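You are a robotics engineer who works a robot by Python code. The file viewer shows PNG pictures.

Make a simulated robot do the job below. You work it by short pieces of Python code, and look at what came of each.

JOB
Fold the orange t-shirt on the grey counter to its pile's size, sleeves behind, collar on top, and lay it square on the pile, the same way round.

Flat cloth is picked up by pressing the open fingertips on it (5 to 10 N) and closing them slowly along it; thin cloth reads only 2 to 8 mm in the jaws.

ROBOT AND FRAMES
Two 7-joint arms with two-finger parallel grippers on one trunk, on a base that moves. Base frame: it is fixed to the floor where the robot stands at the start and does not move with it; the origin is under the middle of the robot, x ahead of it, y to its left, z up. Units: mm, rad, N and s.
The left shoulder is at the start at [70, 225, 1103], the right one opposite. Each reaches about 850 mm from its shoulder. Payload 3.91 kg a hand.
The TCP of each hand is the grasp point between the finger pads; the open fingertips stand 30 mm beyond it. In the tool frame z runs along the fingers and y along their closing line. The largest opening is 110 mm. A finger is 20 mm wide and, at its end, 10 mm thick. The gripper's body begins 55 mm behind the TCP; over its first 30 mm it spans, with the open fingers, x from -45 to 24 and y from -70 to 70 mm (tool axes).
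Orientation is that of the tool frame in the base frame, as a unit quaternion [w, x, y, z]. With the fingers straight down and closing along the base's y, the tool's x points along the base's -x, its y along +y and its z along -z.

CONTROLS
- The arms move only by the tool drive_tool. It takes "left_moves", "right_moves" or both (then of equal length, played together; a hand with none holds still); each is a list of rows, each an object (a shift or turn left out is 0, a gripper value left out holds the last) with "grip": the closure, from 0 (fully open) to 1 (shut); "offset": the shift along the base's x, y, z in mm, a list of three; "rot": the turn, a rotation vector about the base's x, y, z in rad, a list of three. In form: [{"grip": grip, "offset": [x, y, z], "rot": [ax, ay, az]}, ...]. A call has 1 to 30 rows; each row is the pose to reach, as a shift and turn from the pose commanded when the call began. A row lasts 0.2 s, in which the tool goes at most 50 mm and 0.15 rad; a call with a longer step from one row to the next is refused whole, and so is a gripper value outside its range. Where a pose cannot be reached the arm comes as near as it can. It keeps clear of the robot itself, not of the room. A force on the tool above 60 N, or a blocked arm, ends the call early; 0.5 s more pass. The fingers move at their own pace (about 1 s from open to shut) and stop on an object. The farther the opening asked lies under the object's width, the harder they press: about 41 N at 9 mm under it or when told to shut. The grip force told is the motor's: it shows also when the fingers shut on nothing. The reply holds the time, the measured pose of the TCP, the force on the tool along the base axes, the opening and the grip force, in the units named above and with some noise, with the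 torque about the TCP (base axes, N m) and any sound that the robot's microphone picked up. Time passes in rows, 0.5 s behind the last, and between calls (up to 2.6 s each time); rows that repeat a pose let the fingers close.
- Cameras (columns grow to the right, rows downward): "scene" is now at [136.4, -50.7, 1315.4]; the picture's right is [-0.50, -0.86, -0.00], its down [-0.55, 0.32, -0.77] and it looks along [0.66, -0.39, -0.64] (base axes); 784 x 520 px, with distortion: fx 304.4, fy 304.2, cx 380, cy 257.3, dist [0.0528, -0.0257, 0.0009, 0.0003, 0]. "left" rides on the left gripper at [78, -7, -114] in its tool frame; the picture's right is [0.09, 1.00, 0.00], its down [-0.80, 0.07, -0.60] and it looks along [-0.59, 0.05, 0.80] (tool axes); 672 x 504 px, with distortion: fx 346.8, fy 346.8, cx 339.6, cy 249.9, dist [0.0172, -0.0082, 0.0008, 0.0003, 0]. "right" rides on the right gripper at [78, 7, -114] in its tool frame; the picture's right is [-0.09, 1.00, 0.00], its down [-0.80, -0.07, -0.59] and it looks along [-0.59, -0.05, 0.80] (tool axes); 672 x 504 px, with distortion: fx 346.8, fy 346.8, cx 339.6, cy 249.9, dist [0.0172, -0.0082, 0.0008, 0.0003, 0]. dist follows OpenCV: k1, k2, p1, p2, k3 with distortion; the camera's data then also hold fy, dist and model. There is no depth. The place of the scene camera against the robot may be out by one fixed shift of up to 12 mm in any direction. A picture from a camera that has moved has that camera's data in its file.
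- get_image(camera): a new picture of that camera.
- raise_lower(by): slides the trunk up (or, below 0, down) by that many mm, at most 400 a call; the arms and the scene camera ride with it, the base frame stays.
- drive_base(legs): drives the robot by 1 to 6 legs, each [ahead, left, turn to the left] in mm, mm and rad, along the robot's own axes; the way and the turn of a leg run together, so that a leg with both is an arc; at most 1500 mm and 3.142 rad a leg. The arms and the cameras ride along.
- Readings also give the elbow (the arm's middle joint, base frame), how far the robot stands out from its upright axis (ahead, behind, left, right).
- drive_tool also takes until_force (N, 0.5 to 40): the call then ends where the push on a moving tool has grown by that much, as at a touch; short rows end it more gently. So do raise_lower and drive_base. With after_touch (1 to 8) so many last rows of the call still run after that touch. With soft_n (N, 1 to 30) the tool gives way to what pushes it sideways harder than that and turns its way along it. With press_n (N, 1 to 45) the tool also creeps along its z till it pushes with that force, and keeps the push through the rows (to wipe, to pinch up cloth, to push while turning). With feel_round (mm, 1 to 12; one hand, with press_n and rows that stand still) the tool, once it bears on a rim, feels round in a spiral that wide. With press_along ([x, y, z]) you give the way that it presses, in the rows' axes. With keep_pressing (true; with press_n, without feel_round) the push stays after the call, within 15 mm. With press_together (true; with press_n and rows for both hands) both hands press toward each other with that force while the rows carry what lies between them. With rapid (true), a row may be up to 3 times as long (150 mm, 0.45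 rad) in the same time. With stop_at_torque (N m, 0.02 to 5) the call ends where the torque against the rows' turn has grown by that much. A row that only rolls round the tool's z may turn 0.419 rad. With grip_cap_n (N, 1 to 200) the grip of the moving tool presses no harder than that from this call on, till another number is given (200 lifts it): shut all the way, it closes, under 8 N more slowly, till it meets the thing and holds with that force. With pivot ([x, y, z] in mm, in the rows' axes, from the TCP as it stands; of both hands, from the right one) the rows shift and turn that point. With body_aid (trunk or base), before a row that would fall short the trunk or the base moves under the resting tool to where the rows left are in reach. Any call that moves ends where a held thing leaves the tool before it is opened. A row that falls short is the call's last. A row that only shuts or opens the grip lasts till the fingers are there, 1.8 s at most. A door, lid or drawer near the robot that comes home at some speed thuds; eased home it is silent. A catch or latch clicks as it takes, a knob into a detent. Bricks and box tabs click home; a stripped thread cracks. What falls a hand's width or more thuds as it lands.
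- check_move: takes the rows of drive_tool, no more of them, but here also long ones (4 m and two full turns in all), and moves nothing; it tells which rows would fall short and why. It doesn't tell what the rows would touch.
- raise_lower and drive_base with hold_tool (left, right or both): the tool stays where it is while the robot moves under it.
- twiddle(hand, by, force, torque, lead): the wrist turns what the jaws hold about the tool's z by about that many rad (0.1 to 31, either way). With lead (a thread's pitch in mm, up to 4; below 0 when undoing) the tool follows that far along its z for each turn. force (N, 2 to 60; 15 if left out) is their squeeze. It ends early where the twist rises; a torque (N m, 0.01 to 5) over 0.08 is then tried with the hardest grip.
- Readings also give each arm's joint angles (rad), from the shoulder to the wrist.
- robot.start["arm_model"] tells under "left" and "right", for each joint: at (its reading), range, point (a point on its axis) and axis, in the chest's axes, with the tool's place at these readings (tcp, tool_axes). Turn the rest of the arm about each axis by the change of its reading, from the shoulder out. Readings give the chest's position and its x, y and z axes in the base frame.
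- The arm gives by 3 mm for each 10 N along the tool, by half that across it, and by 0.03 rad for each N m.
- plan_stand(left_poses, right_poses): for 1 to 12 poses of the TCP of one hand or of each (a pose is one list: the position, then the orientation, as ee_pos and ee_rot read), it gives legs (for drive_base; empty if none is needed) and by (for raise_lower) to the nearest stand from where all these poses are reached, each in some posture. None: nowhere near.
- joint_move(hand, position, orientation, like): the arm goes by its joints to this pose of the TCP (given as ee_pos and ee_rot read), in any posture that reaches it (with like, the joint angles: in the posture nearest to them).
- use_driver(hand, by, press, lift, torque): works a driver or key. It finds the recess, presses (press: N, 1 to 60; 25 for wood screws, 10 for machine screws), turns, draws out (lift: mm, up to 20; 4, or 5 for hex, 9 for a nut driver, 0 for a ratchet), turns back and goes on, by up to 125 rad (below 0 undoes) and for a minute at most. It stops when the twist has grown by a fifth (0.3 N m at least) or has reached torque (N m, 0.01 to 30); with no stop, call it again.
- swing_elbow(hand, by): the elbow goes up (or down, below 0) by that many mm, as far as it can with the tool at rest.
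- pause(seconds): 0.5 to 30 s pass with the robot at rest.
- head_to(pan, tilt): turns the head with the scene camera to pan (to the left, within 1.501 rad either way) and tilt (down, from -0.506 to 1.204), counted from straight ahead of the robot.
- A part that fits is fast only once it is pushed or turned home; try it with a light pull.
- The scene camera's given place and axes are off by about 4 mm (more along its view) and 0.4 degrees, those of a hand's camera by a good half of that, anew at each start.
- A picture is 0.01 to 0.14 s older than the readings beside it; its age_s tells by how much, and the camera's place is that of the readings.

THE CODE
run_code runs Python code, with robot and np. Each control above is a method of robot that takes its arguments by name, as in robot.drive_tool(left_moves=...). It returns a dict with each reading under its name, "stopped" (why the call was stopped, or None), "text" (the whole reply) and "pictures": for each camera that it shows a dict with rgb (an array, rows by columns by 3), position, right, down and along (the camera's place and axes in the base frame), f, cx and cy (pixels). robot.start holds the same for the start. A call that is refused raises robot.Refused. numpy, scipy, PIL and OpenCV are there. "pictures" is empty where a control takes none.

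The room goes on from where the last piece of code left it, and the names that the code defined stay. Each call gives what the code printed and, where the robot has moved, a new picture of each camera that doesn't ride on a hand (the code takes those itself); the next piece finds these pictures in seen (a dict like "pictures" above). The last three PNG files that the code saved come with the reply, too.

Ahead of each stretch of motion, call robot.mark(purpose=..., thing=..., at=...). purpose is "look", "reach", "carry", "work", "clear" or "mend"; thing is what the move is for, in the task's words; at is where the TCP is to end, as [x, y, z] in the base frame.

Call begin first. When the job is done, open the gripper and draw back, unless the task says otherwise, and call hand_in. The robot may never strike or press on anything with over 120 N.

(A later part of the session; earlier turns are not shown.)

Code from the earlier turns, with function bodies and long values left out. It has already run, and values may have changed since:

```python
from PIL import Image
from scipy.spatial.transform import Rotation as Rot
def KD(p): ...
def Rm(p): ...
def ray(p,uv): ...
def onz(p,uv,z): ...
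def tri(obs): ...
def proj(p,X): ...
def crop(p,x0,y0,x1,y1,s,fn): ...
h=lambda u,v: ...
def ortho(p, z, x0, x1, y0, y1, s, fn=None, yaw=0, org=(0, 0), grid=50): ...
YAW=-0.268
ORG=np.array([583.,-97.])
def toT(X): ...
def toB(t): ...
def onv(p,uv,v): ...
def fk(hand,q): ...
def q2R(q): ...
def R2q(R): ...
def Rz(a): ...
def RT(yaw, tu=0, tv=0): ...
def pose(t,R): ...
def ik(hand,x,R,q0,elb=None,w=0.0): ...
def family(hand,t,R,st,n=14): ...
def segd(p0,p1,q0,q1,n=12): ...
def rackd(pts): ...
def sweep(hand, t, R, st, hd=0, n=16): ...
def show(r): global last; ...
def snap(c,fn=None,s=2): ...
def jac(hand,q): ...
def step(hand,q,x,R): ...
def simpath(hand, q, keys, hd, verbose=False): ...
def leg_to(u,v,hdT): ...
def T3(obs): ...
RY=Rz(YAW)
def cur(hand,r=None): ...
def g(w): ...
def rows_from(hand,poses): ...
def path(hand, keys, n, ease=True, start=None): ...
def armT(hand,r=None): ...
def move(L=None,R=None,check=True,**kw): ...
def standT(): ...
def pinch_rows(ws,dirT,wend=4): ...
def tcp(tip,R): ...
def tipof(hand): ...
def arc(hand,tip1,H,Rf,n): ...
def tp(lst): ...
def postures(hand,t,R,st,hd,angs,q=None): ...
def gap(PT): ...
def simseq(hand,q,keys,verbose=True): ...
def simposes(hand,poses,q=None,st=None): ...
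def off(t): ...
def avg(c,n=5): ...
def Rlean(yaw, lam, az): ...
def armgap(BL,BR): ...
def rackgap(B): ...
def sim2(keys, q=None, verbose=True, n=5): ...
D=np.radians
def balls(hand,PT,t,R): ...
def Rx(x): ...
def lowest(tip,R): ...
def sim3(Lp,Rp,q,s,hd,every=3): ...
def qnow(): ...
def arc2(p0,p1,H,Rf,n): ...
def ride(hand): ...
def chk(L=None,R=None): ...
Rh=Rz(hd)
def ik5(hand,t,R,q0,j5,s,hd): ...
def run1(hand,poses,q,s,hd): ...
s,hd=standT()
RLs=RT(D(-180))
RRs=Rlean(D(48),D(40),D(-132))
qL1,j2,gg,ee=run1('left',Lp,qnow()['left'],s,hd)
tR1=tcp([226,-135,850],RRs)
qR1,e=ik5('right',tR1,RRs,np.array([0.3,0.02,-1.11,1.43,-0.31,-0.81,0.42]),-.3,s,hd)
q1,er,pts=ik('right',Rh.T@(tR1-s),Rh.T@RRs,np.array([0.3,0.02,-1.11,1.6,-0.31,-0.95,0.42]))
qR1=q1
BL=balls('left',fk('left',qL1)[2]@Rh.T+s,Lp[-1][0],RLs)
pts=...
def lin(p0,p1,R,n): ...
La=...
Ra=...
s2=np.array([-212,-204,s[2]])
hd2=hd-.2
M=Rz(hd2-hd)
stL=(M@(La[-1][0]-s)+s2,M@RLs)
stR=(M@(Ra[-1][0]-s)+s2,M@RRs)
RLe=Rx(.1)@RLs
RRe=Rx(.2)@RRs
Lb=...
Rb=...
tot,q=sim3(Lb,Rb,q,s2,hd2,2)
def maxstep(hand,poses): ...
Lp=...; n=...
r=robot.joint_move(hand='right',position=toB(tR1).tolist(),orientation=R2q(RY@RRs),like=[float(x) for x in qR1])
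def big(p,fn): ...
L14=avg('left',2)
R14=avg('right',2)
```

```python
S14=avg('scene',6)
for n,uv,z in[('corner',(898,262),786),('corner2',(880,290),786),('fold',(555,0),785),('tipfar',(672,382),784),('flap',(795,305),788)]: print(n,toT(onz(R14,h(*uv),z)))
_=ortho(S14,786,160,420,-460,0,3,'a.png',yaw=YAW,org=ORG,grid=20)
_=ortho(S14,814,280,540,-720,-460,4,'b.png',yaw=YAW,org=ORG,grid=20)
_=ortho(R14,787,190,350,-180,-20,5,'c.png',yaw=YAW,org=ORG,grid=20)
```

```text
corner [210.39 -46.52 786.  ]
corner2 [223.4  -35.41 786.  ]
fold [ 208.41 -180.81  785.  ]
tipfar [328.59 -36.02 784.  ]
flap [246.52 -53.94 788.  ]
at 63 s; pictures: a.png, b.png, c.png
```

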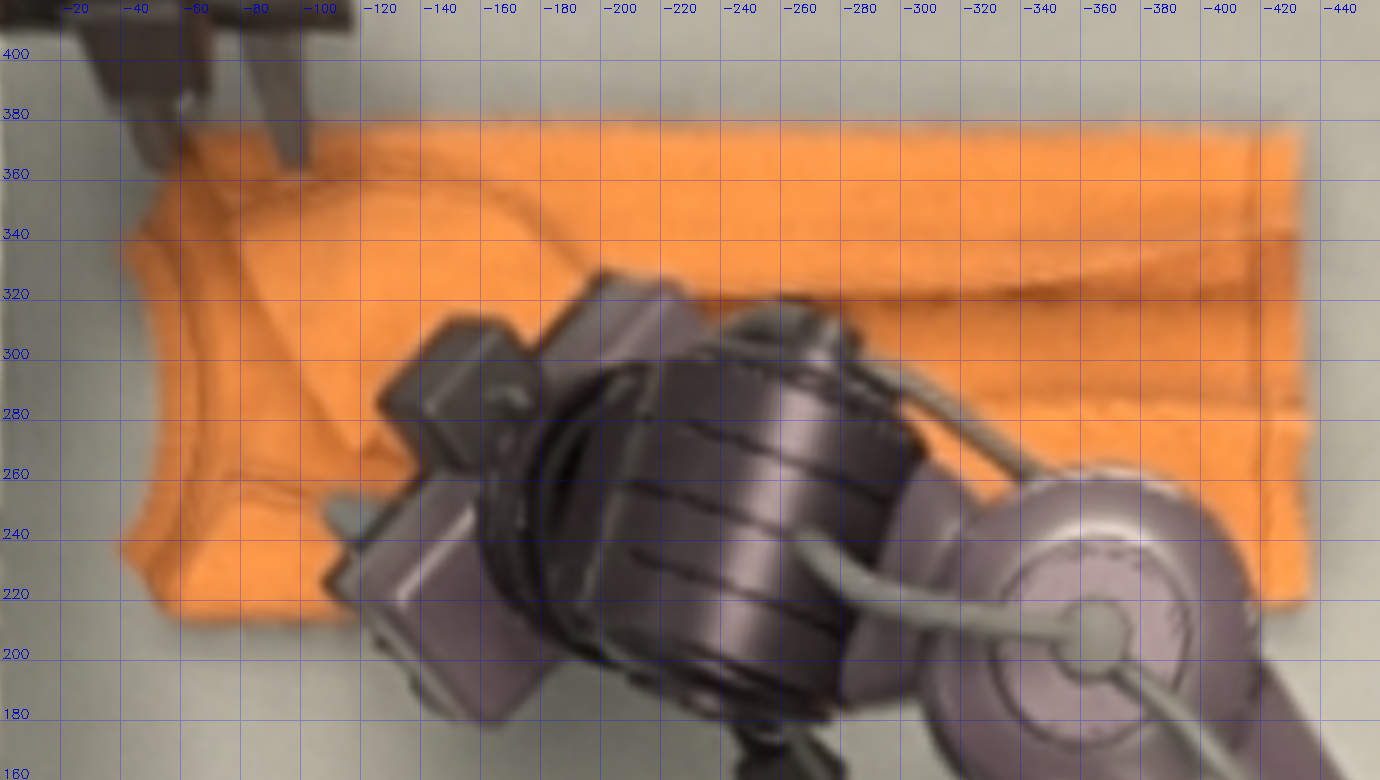

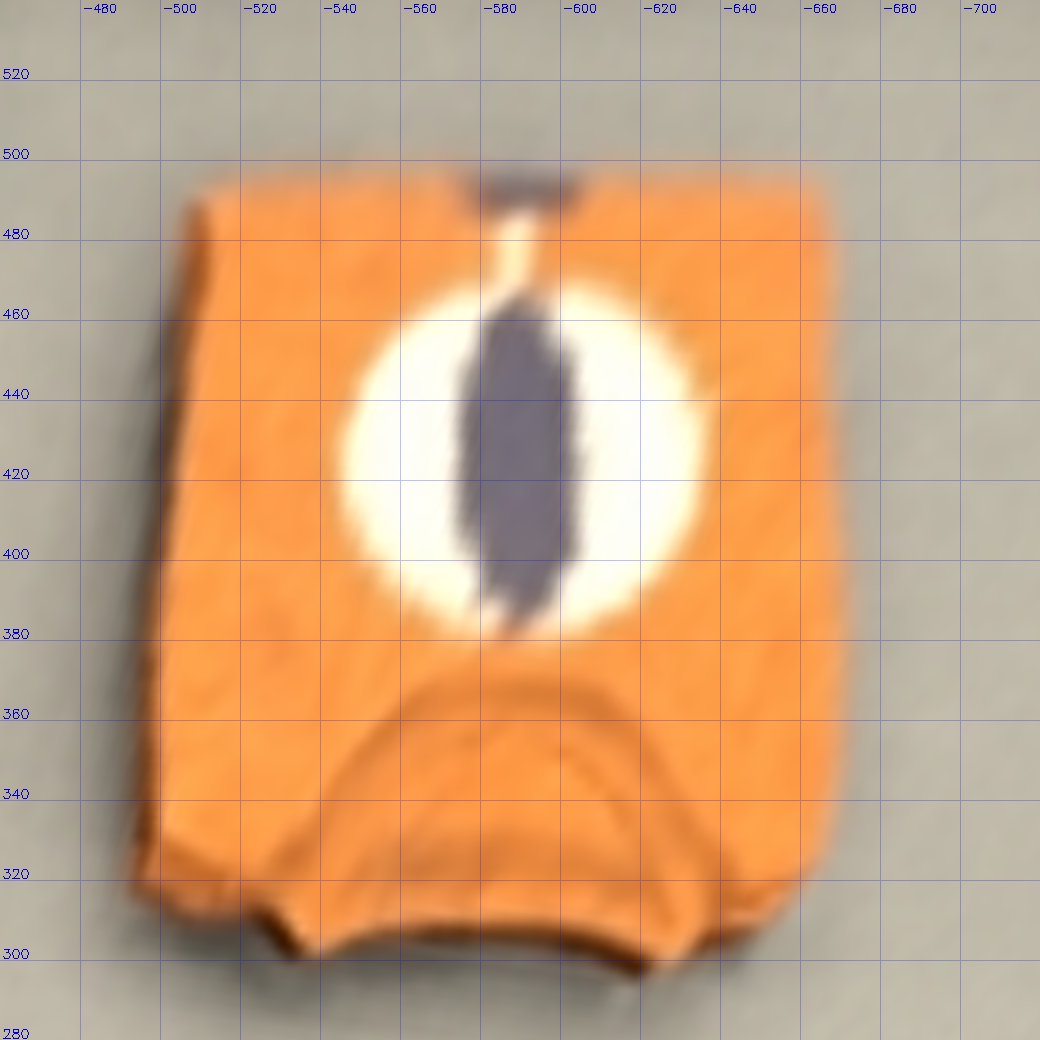

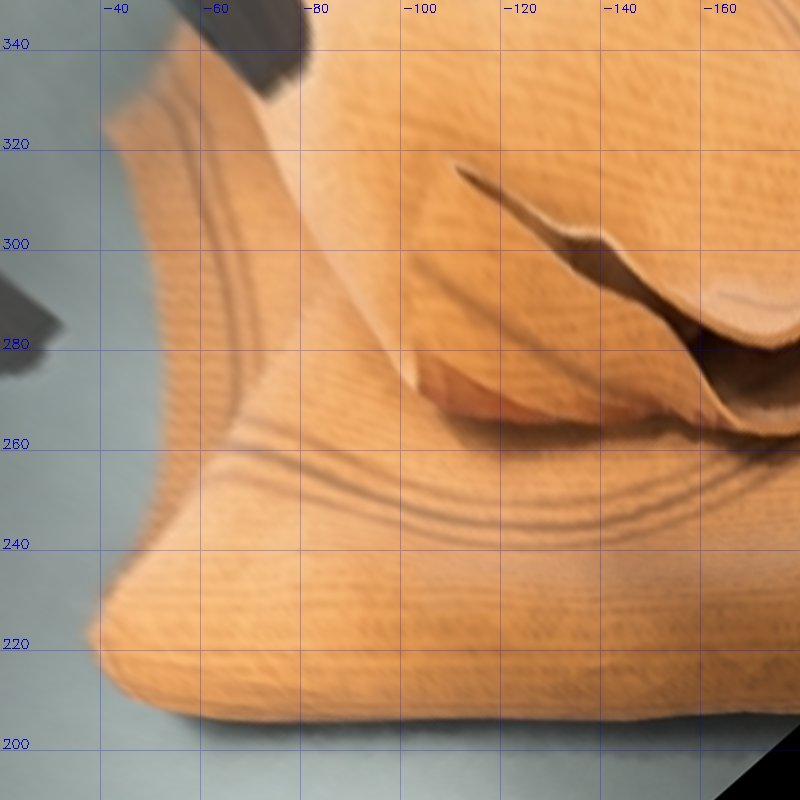

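```python
Lp=path('left',[(1,tcp([354,-73,794],RLs),RLs,33)],6)
Rp=path('right',[(.65,tcp([235,-72,820],RRs),RRs,33),(1,tcp([237,-64,801],RRs),RRs,33)],6)
robot.mark(purpose='reach',thing='shoulders of the orange t-shirt',at=toB(Rp[-1][0]).tolist())
r=move(Lp,Rp)
robot.mark(purpose='work',thing='pinch the shoulders of the orange t-shirt',at=toB(tcp([354,-88,786],RLs)).tolist())
still=[{'offset':[0,0,0]}]*4
r=robot.drive_tool(left_moves=still,right_moves=still,press_n=8,press_along=[0,0,-1]);show(r)
print(tipof('left'),tipof('right'))
big(snap('left'),'a.png');big(snap('right'),'b.png')
```

```text
t 65.1 stopped None base [340.1, -241.8, -0.521] chest [342.9, -242.2, 1290.0]
left T [353.6 -72.8 823.8] elbT [   5.  -26. 1001.] F [0.8, -1.1, 0.1] w 32.9 gf 0.1 q [ 0.21 -0.02  0.25  1.47 -0.63 -1.68 -2.5 ]
right T [223.8 -78.3 824.5] elbT [ -89. -444. 1006.] F [-0.8, 1.0, 0.5] w 33.5 gf 0.0 q [ 0.3  -0.   -1.12  1.4  -0.28 -0.8   0.38]
  | left joints allow a turn about the tool's z of: [1.222, -2.967]
  | right joints allow a turn about the tool's z of: [0.698, -3.316]
  | stands out: [600.0, 260.0, 340.0, 290.0]
rack clearance (centre line) 84
t 66.5 stopped None base [340.1, -241.8, -0.521] chest [341.6, -242.1, 1290.2]
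left T [354.2 -73.8 814. ] elbT [   7.  -20. 1001.] F [-1.0, 1.1, 7.8] w 32.7 gf 0.1 q [ 0.21 -0.    0.23  1.43 -0.63 -1.64 -2.49]
right T [223.4 -78.7 815. ] elbT [ -88. -444. 1006.] F [2.0, 0.5, 1.1] w 33.5 gf 0.0 q [ 0.3  -0.01 -1.13  1.37 -0.26 -0.78  0.37]
  | left joints allow a turn about the tool's z of: [1.222, -6.283]
  | right joints allow a turn about the tool's z of: [0.698, -3.316]
  | stands out: [600.0, 260.0, 340.0, 290.0]
[354.23 -74.08 784.  ] [236.35 -64.3  792.05]
at 67 s; pictures: scene, a.png, b.png
```

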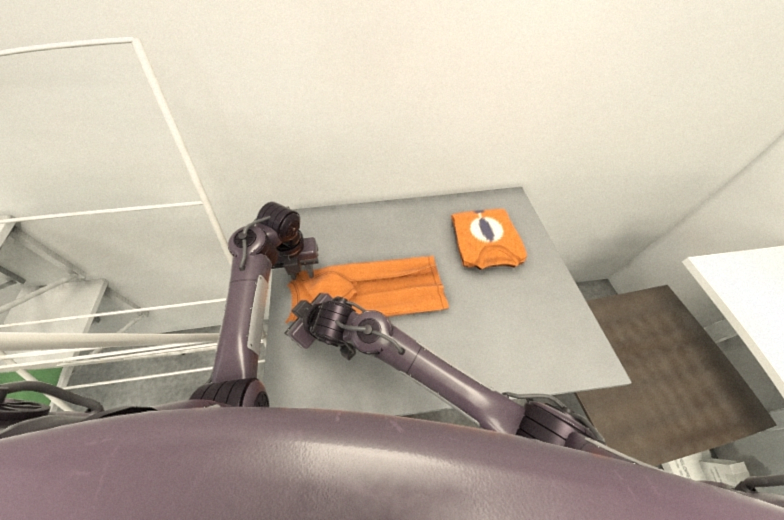

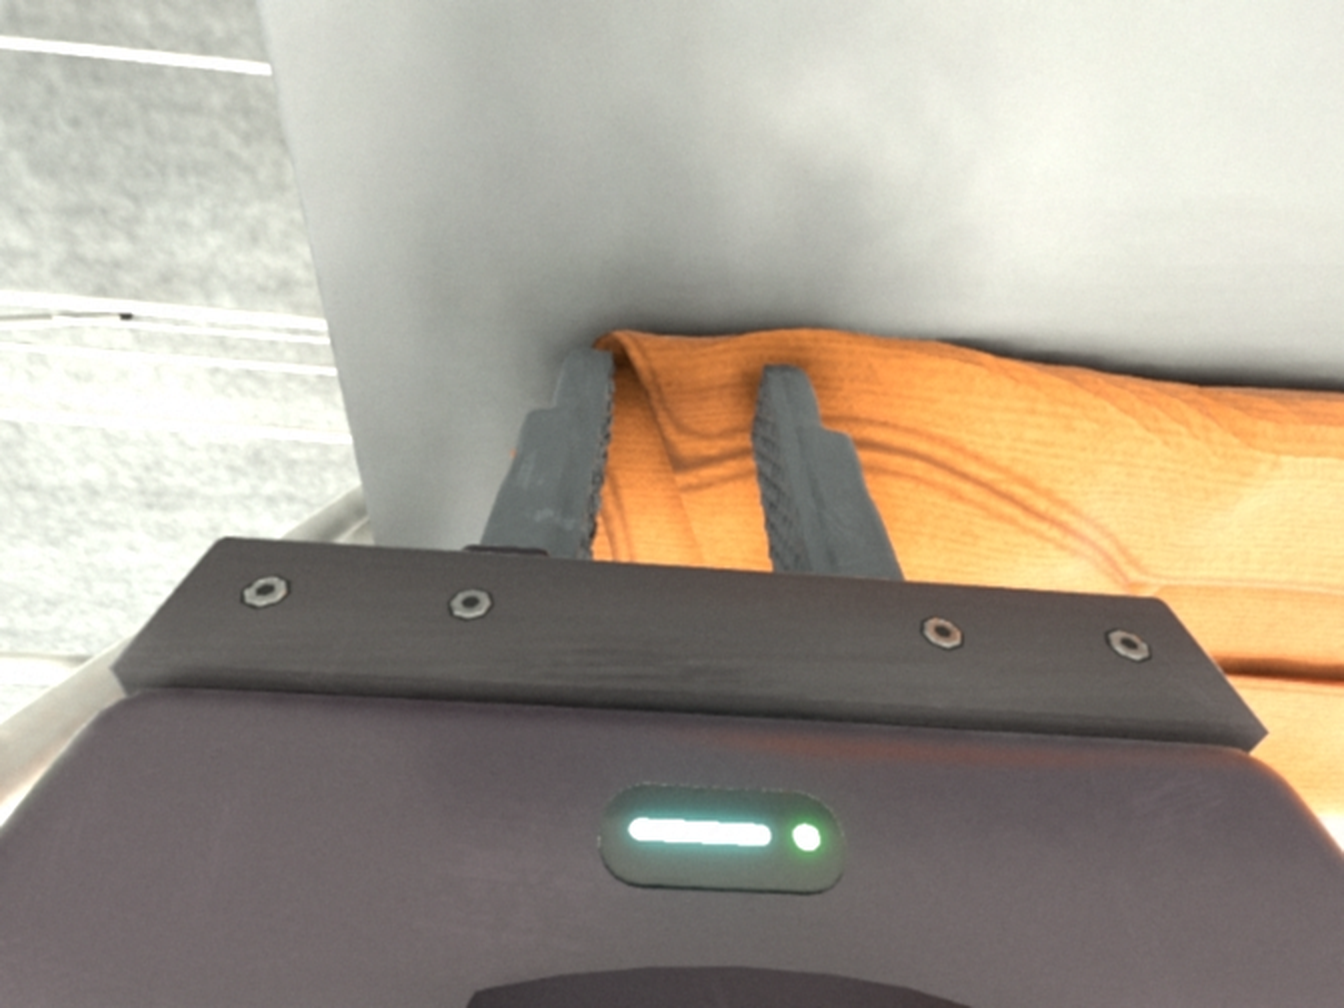

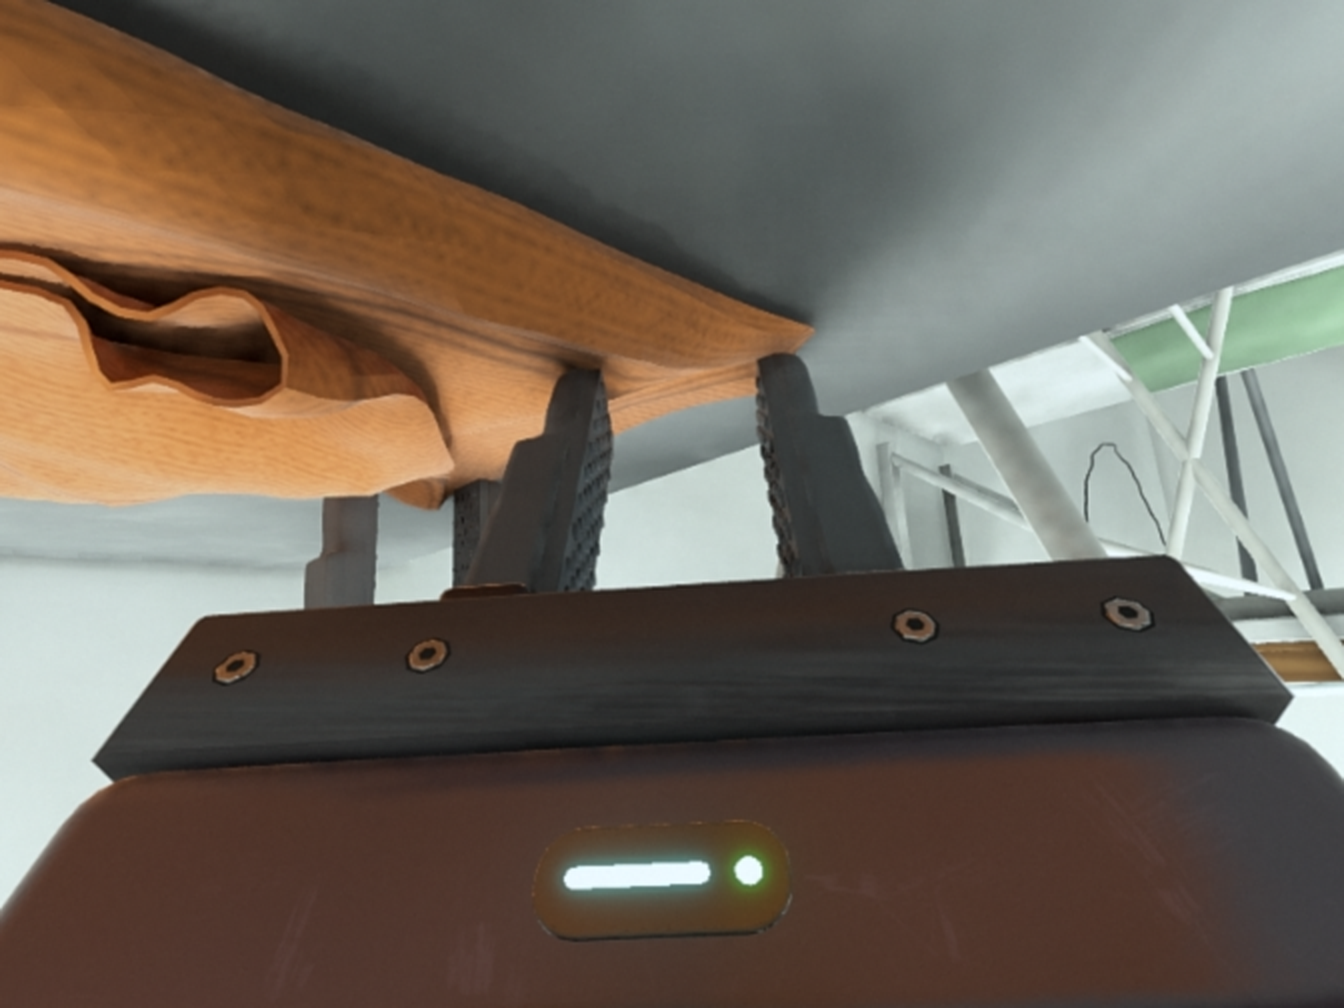

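```python
ws=[33,33,33,33,29,25,21,17,13,0,0,0]
r=robot.drive_tool(left_moves=pinch_rows(ws,[0,-1,0],7),right_moves=pinch_rows(ws,[.743,-.669,0],7),press_n=8,press_along=[0,0,-1]);show(r)
print(tipof('left'),tipof('right'))
big(snap('left'),'a.png');big(snap('right'),'b.png')
```

```text
t 69.3 stopped None base [340.1, -241.8, -0.521] chest [340.6, -242.1, 1290.1]
left T [354.3 -86.4 814.2] elbT [   8.  -22. 1001.] F [0.6, 0.7, 8.4] w 2.7 gf 40.5 q [ 0.22 -0.    0.2   1.42 -0.62 -1.64 -2.47]
right T [233.7 -86.4 812.8] elbT [ -83. -445. 1008.] F [-0.7, 2.3, 8.2] w 2.4 gf 40.9 q [ 0.31 -0.01 -1.1   1.35 -0.3  -0.75  0.37]
  | left joints allow a turn about the tool's z of: [1.222, -6.283]
  | right joints allow a turn about the tool's z of: [0.698, -3.84]
  | stands out: [600.0, 260.0, 330.0, 290.0]
[354.48 -86.64 784.2 ] [246.7  -71.96 789.93]
at 69 s; pictures: scene, a.png, b.png
```

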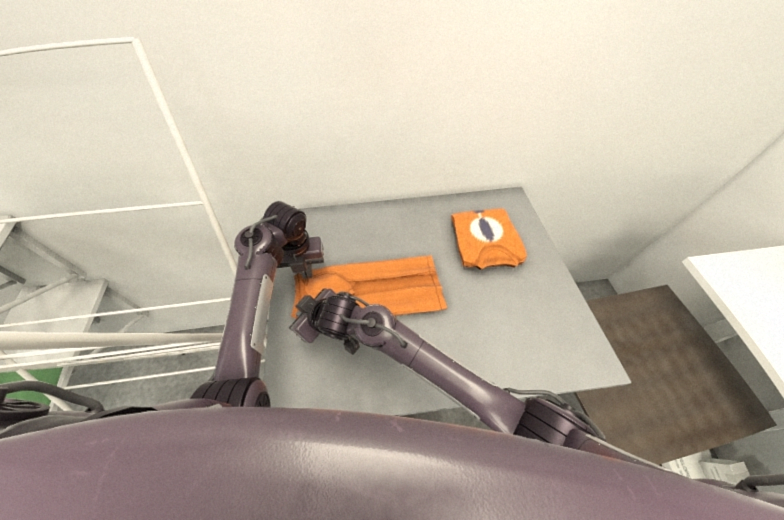

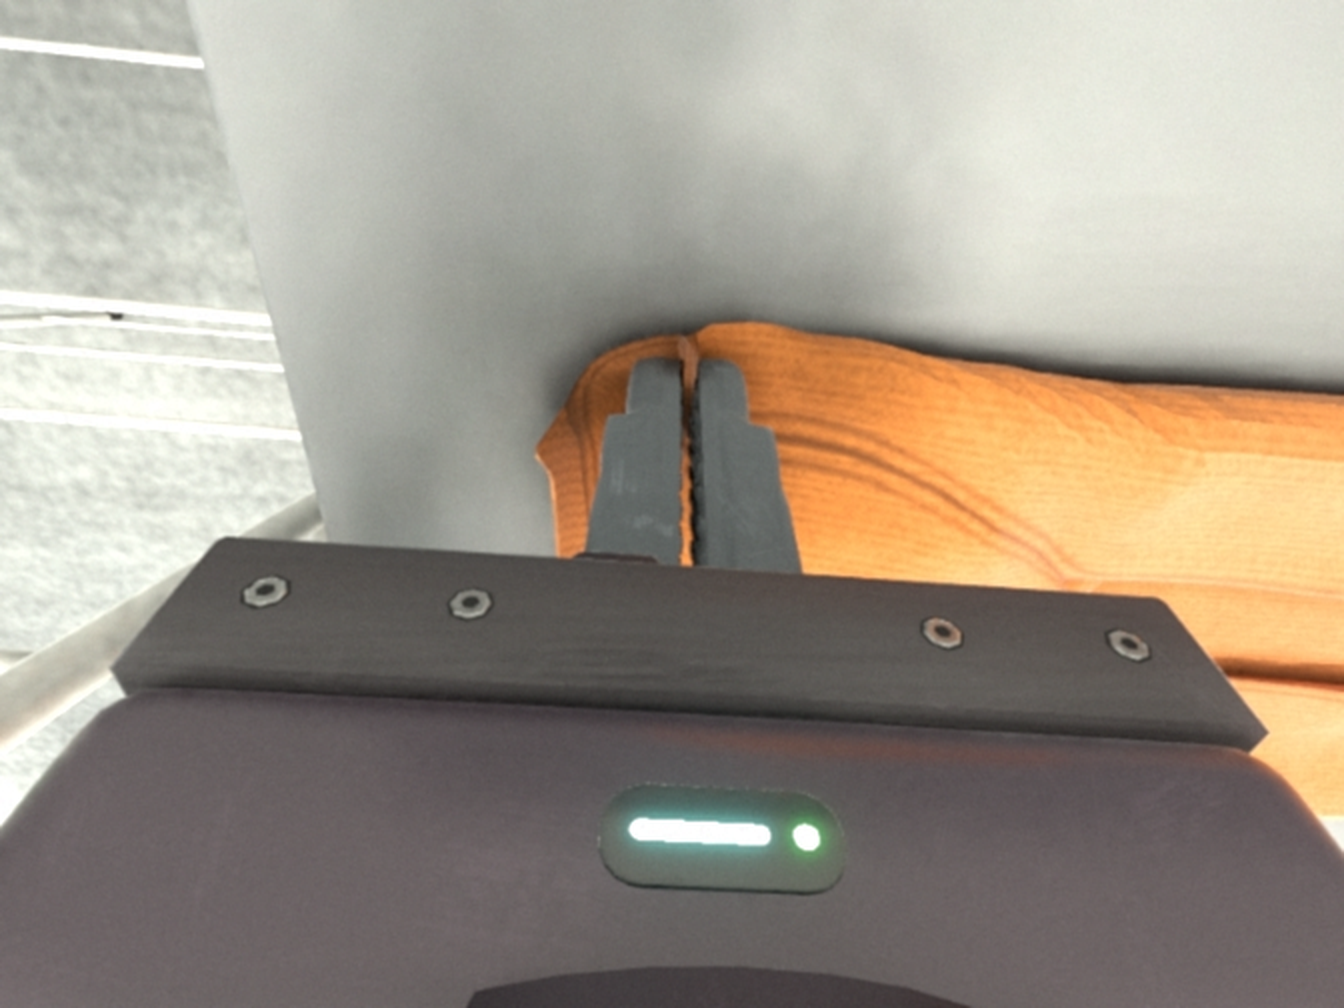

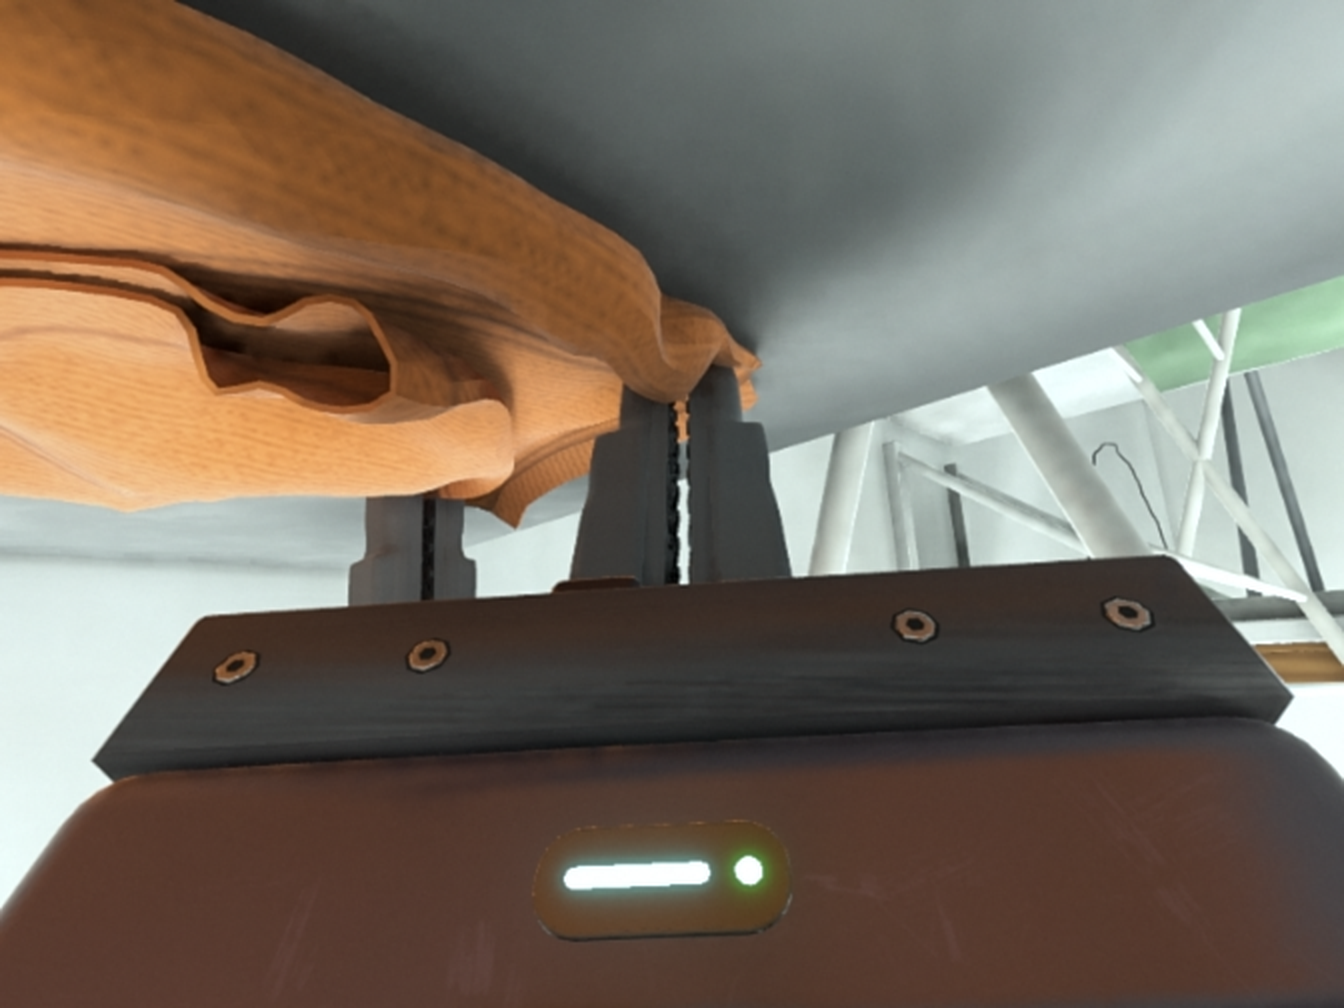

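```python
Lp=path('left',[(.5,tcp([355,-91,815],RLs),RLs,None),(1,tcp([357,-108,845],RLs),RLs,None)],5)
Rp=path('right',[(.5,tcp([246,-79,821],RRs),RRs,None),(1,tcp([247,-99,851],RRs),RRs,None)],5)
robot.mark(purpose='work',thing='fold the collar end of the orange t-shirt onto the hem',at=toB(tcp([355,-378,803],RLs)).tolist())
r=move(Lp,Rp)
big(snap('left'),'a.png');big(snap('right'),'b.png');crop(avg('scene',3),250,210,470,350,6,'c.png')
```

```text
t 71.0 stopped None base [340.1, -241.8, -0.521] chest [342.9, -242.5, 1290.0]
left T [ 356.6 -108.2  871.8] elbT [  14.  -50. 1006.] F [-0.6, -0.3, -0.3] w 2.4 gf 40.7 q [ 0.26 -0.09  0.22  1.54 -0.63 -1.83 -2.46]
right T [ 234.1 -114.4  870. ] elbT [ -97. -459. 1004.] F [0.3, 1.3, 0.1] w 2.4 gf 41.0 q [ 0.27  0.04 -0.97  1.57 -0.48 -0.92  0.44]
  | left joints allow a turn about the tool's z of: [0.873, -2.443]
  | right joints allow a turn about the tool's z of: [0.873, -3.316]
  | stands out: [610.0, 260.0, 310.0, 290.0]
rack clearance (centre line) 109
at 71 s; pictures: scene, a.png, b.png, c.png
```

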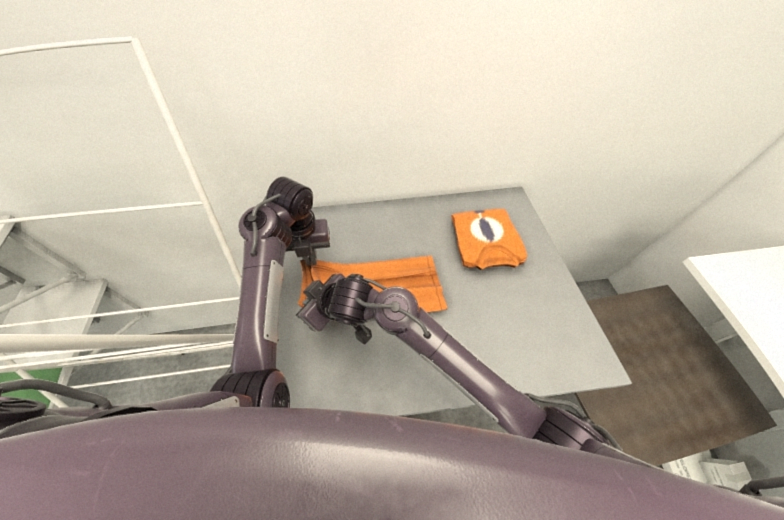

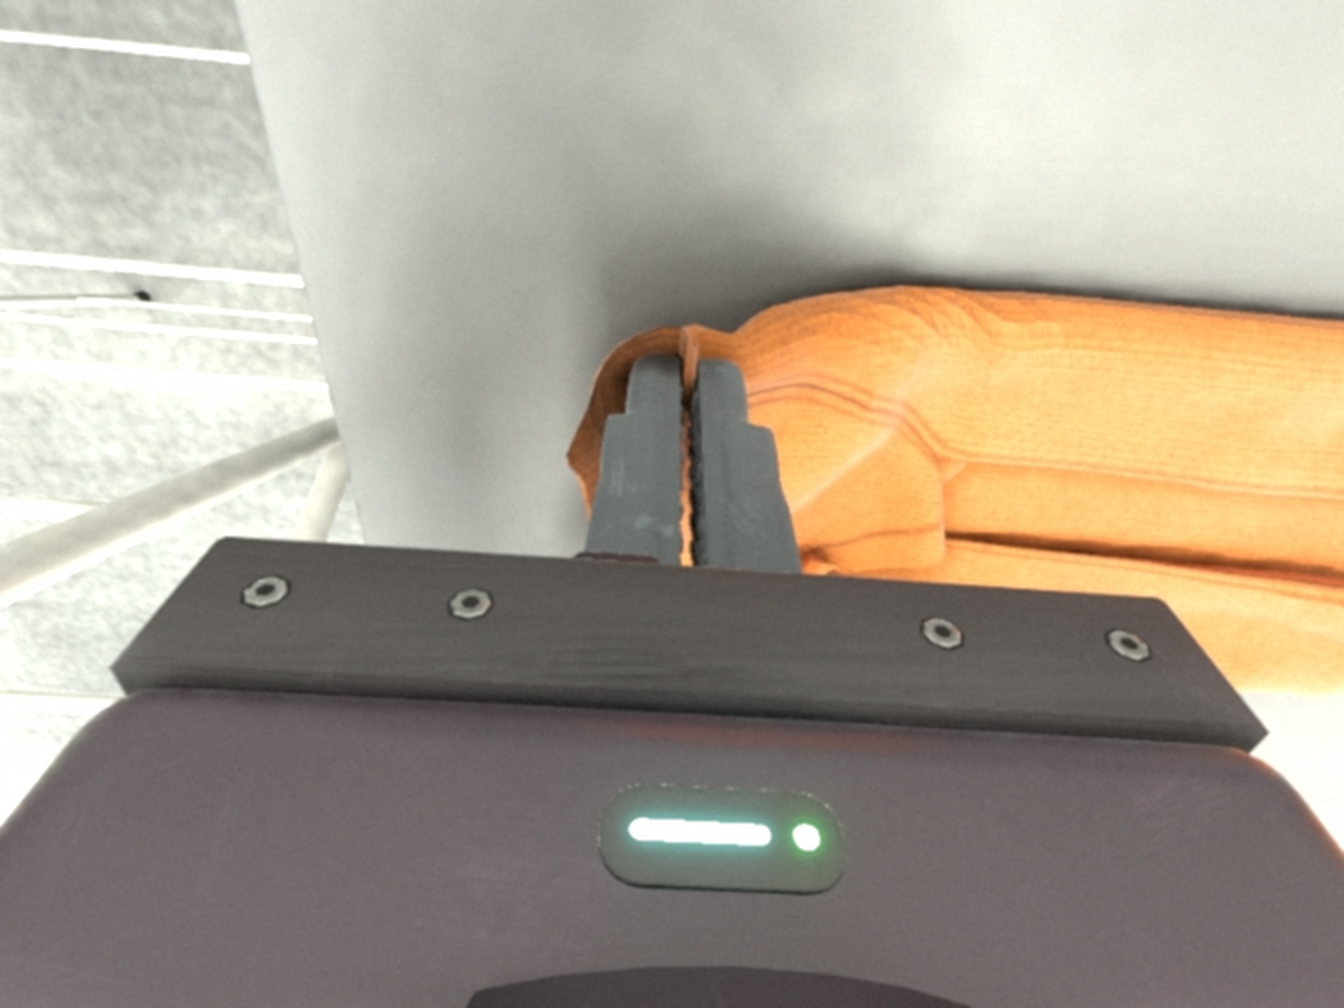

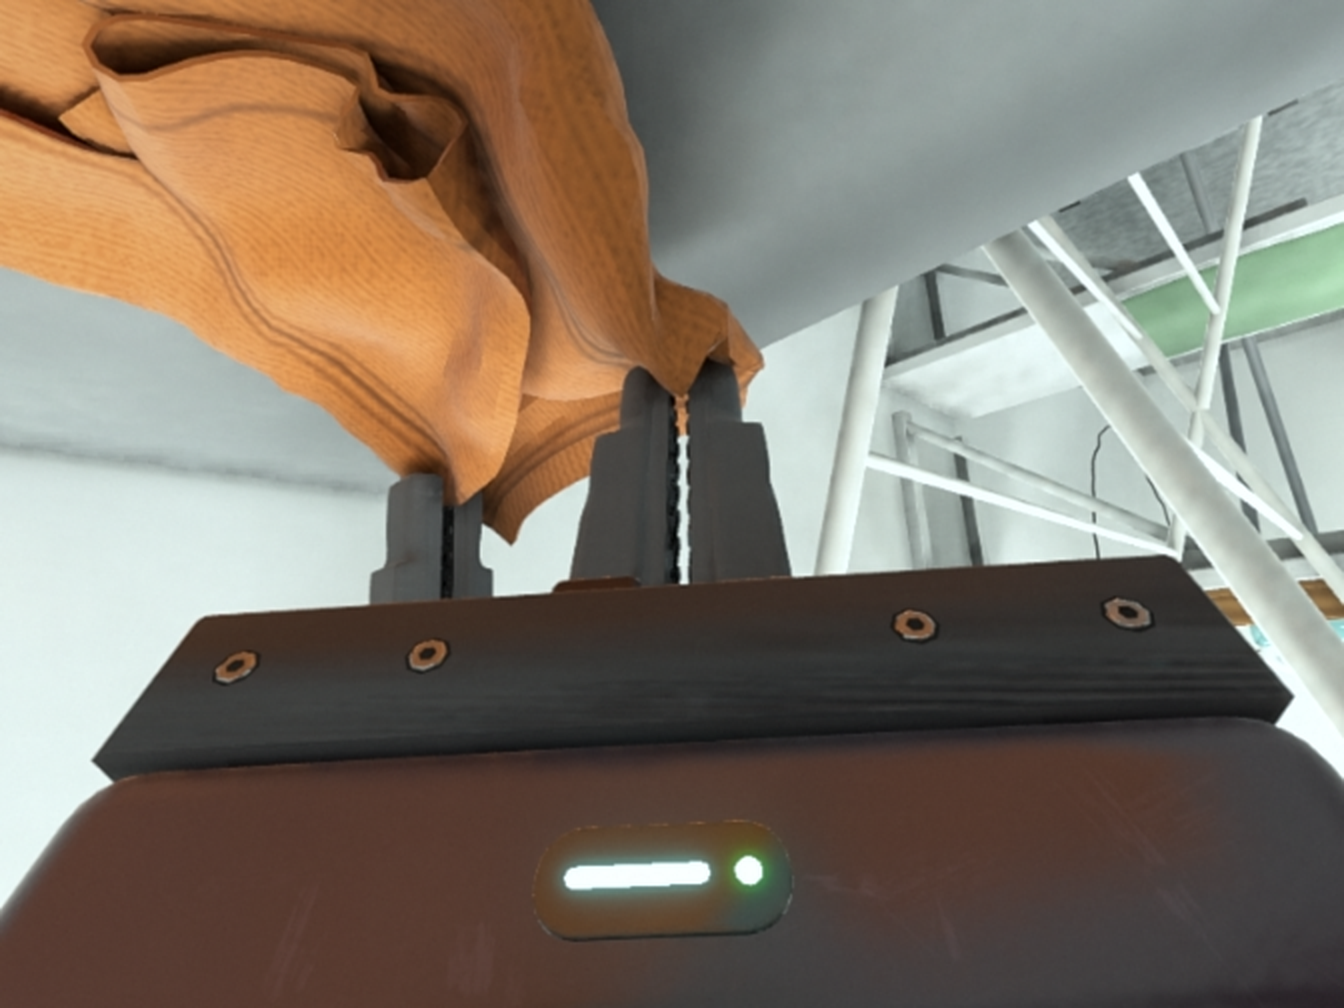

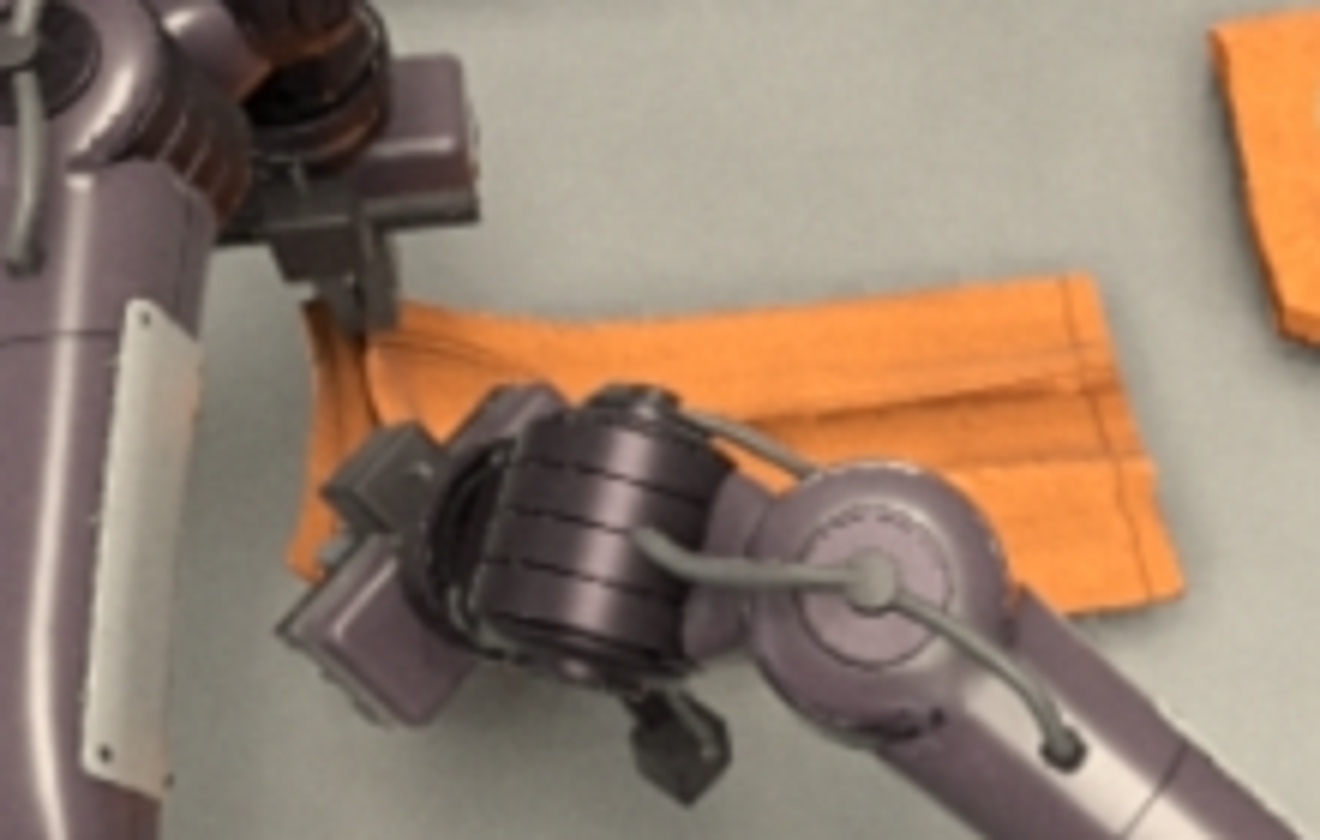

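```python
Lp=path('left',[(.5,tcp([361,-132,872],RLs),RLs,None),(1,tcp([366,-165,889],RLs),RLs,None)],4)
Rp=path('right',[(.5,tcp([251,-126,879],RRs),RRs,None),(1,tcp([256,-163,896],RRs),RRs,None)],4)
r=move(Lp,Rp)
lg=leg_to(-212,-204,standT()[1]-.2);print(lg)
r=robot.drive_base(legs=[lg]);show(r);print(standT(),tipof('left'),tipof('right'))
big(snap('left'),'a.png');big(snap('right'),'b.png');S15=avg('scene',3);crop(S15,200,210,420,370,6,'c.png')
```

```text
t 72.5 stopped None base [340.1, -241.8, -0.519] chest [342.9, -242.8, 1290.0]
left T [ 365.8 -165.5  918.9] elbT [  35.  -79. 1020.] F [-0.6, -0.7, 1.4] w 2.4 gf 40.8 q [ 0.36 -0.16  0.13  1.53 -0.59 -1.93 -2.4 ]
right T [ 243.2 -177.5  919.3] elbT [-113. -466. 1000.] F [-0.4, 0.3, -0.7] w 2.4 gf 41.1 q [ 0.21  0.07 -0.7   1.74 -0.82 -1.01  0.54]
  | left joints allow a turn about the tool's z of: [0.0, -2.269]
  | right joints allow a turn about the tool's z of: [0.873, -5.236]
  | stands out: [640.0, 260.0, 290.0, 300.0]
rack clearance (centre line) 108
[-15.140581071102508, -5.595398921479261, -0.20000000000000007]
t 75.0 stopped None base [322.3, -236.4, -0.725] chest [326.4, -239.5, 1290.6]
left T [ 345.9 -278.4  919.1] elbT [  40. -116. 1017.] F [0.9, -1.3, -1.2] w 2.4 gf 40.9 q [ 0.35 -0.12  0.06  1.55 -0.4  -1.91 -2.52]
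right T [ 222.9 -266.1  919.1] elbT [-183. -478. 1001.] F [0.2, 0.8, 0.5] w 2.4 gf 40.7 q [ 0.21  0.07 -0.7   1.74 -0.82 -1.    0.54]
  | stands out: [640.0, 260.0, 290.0, 300.0]
(array([-214.48, -203.46, 1290.6 ]), -0.45699999999999996) [ 345.74 -278.36  889.1 ] [ 238.48 -254.65  896.14]
at 76 s; pictures: scene, a.png, b.png, c.png
```

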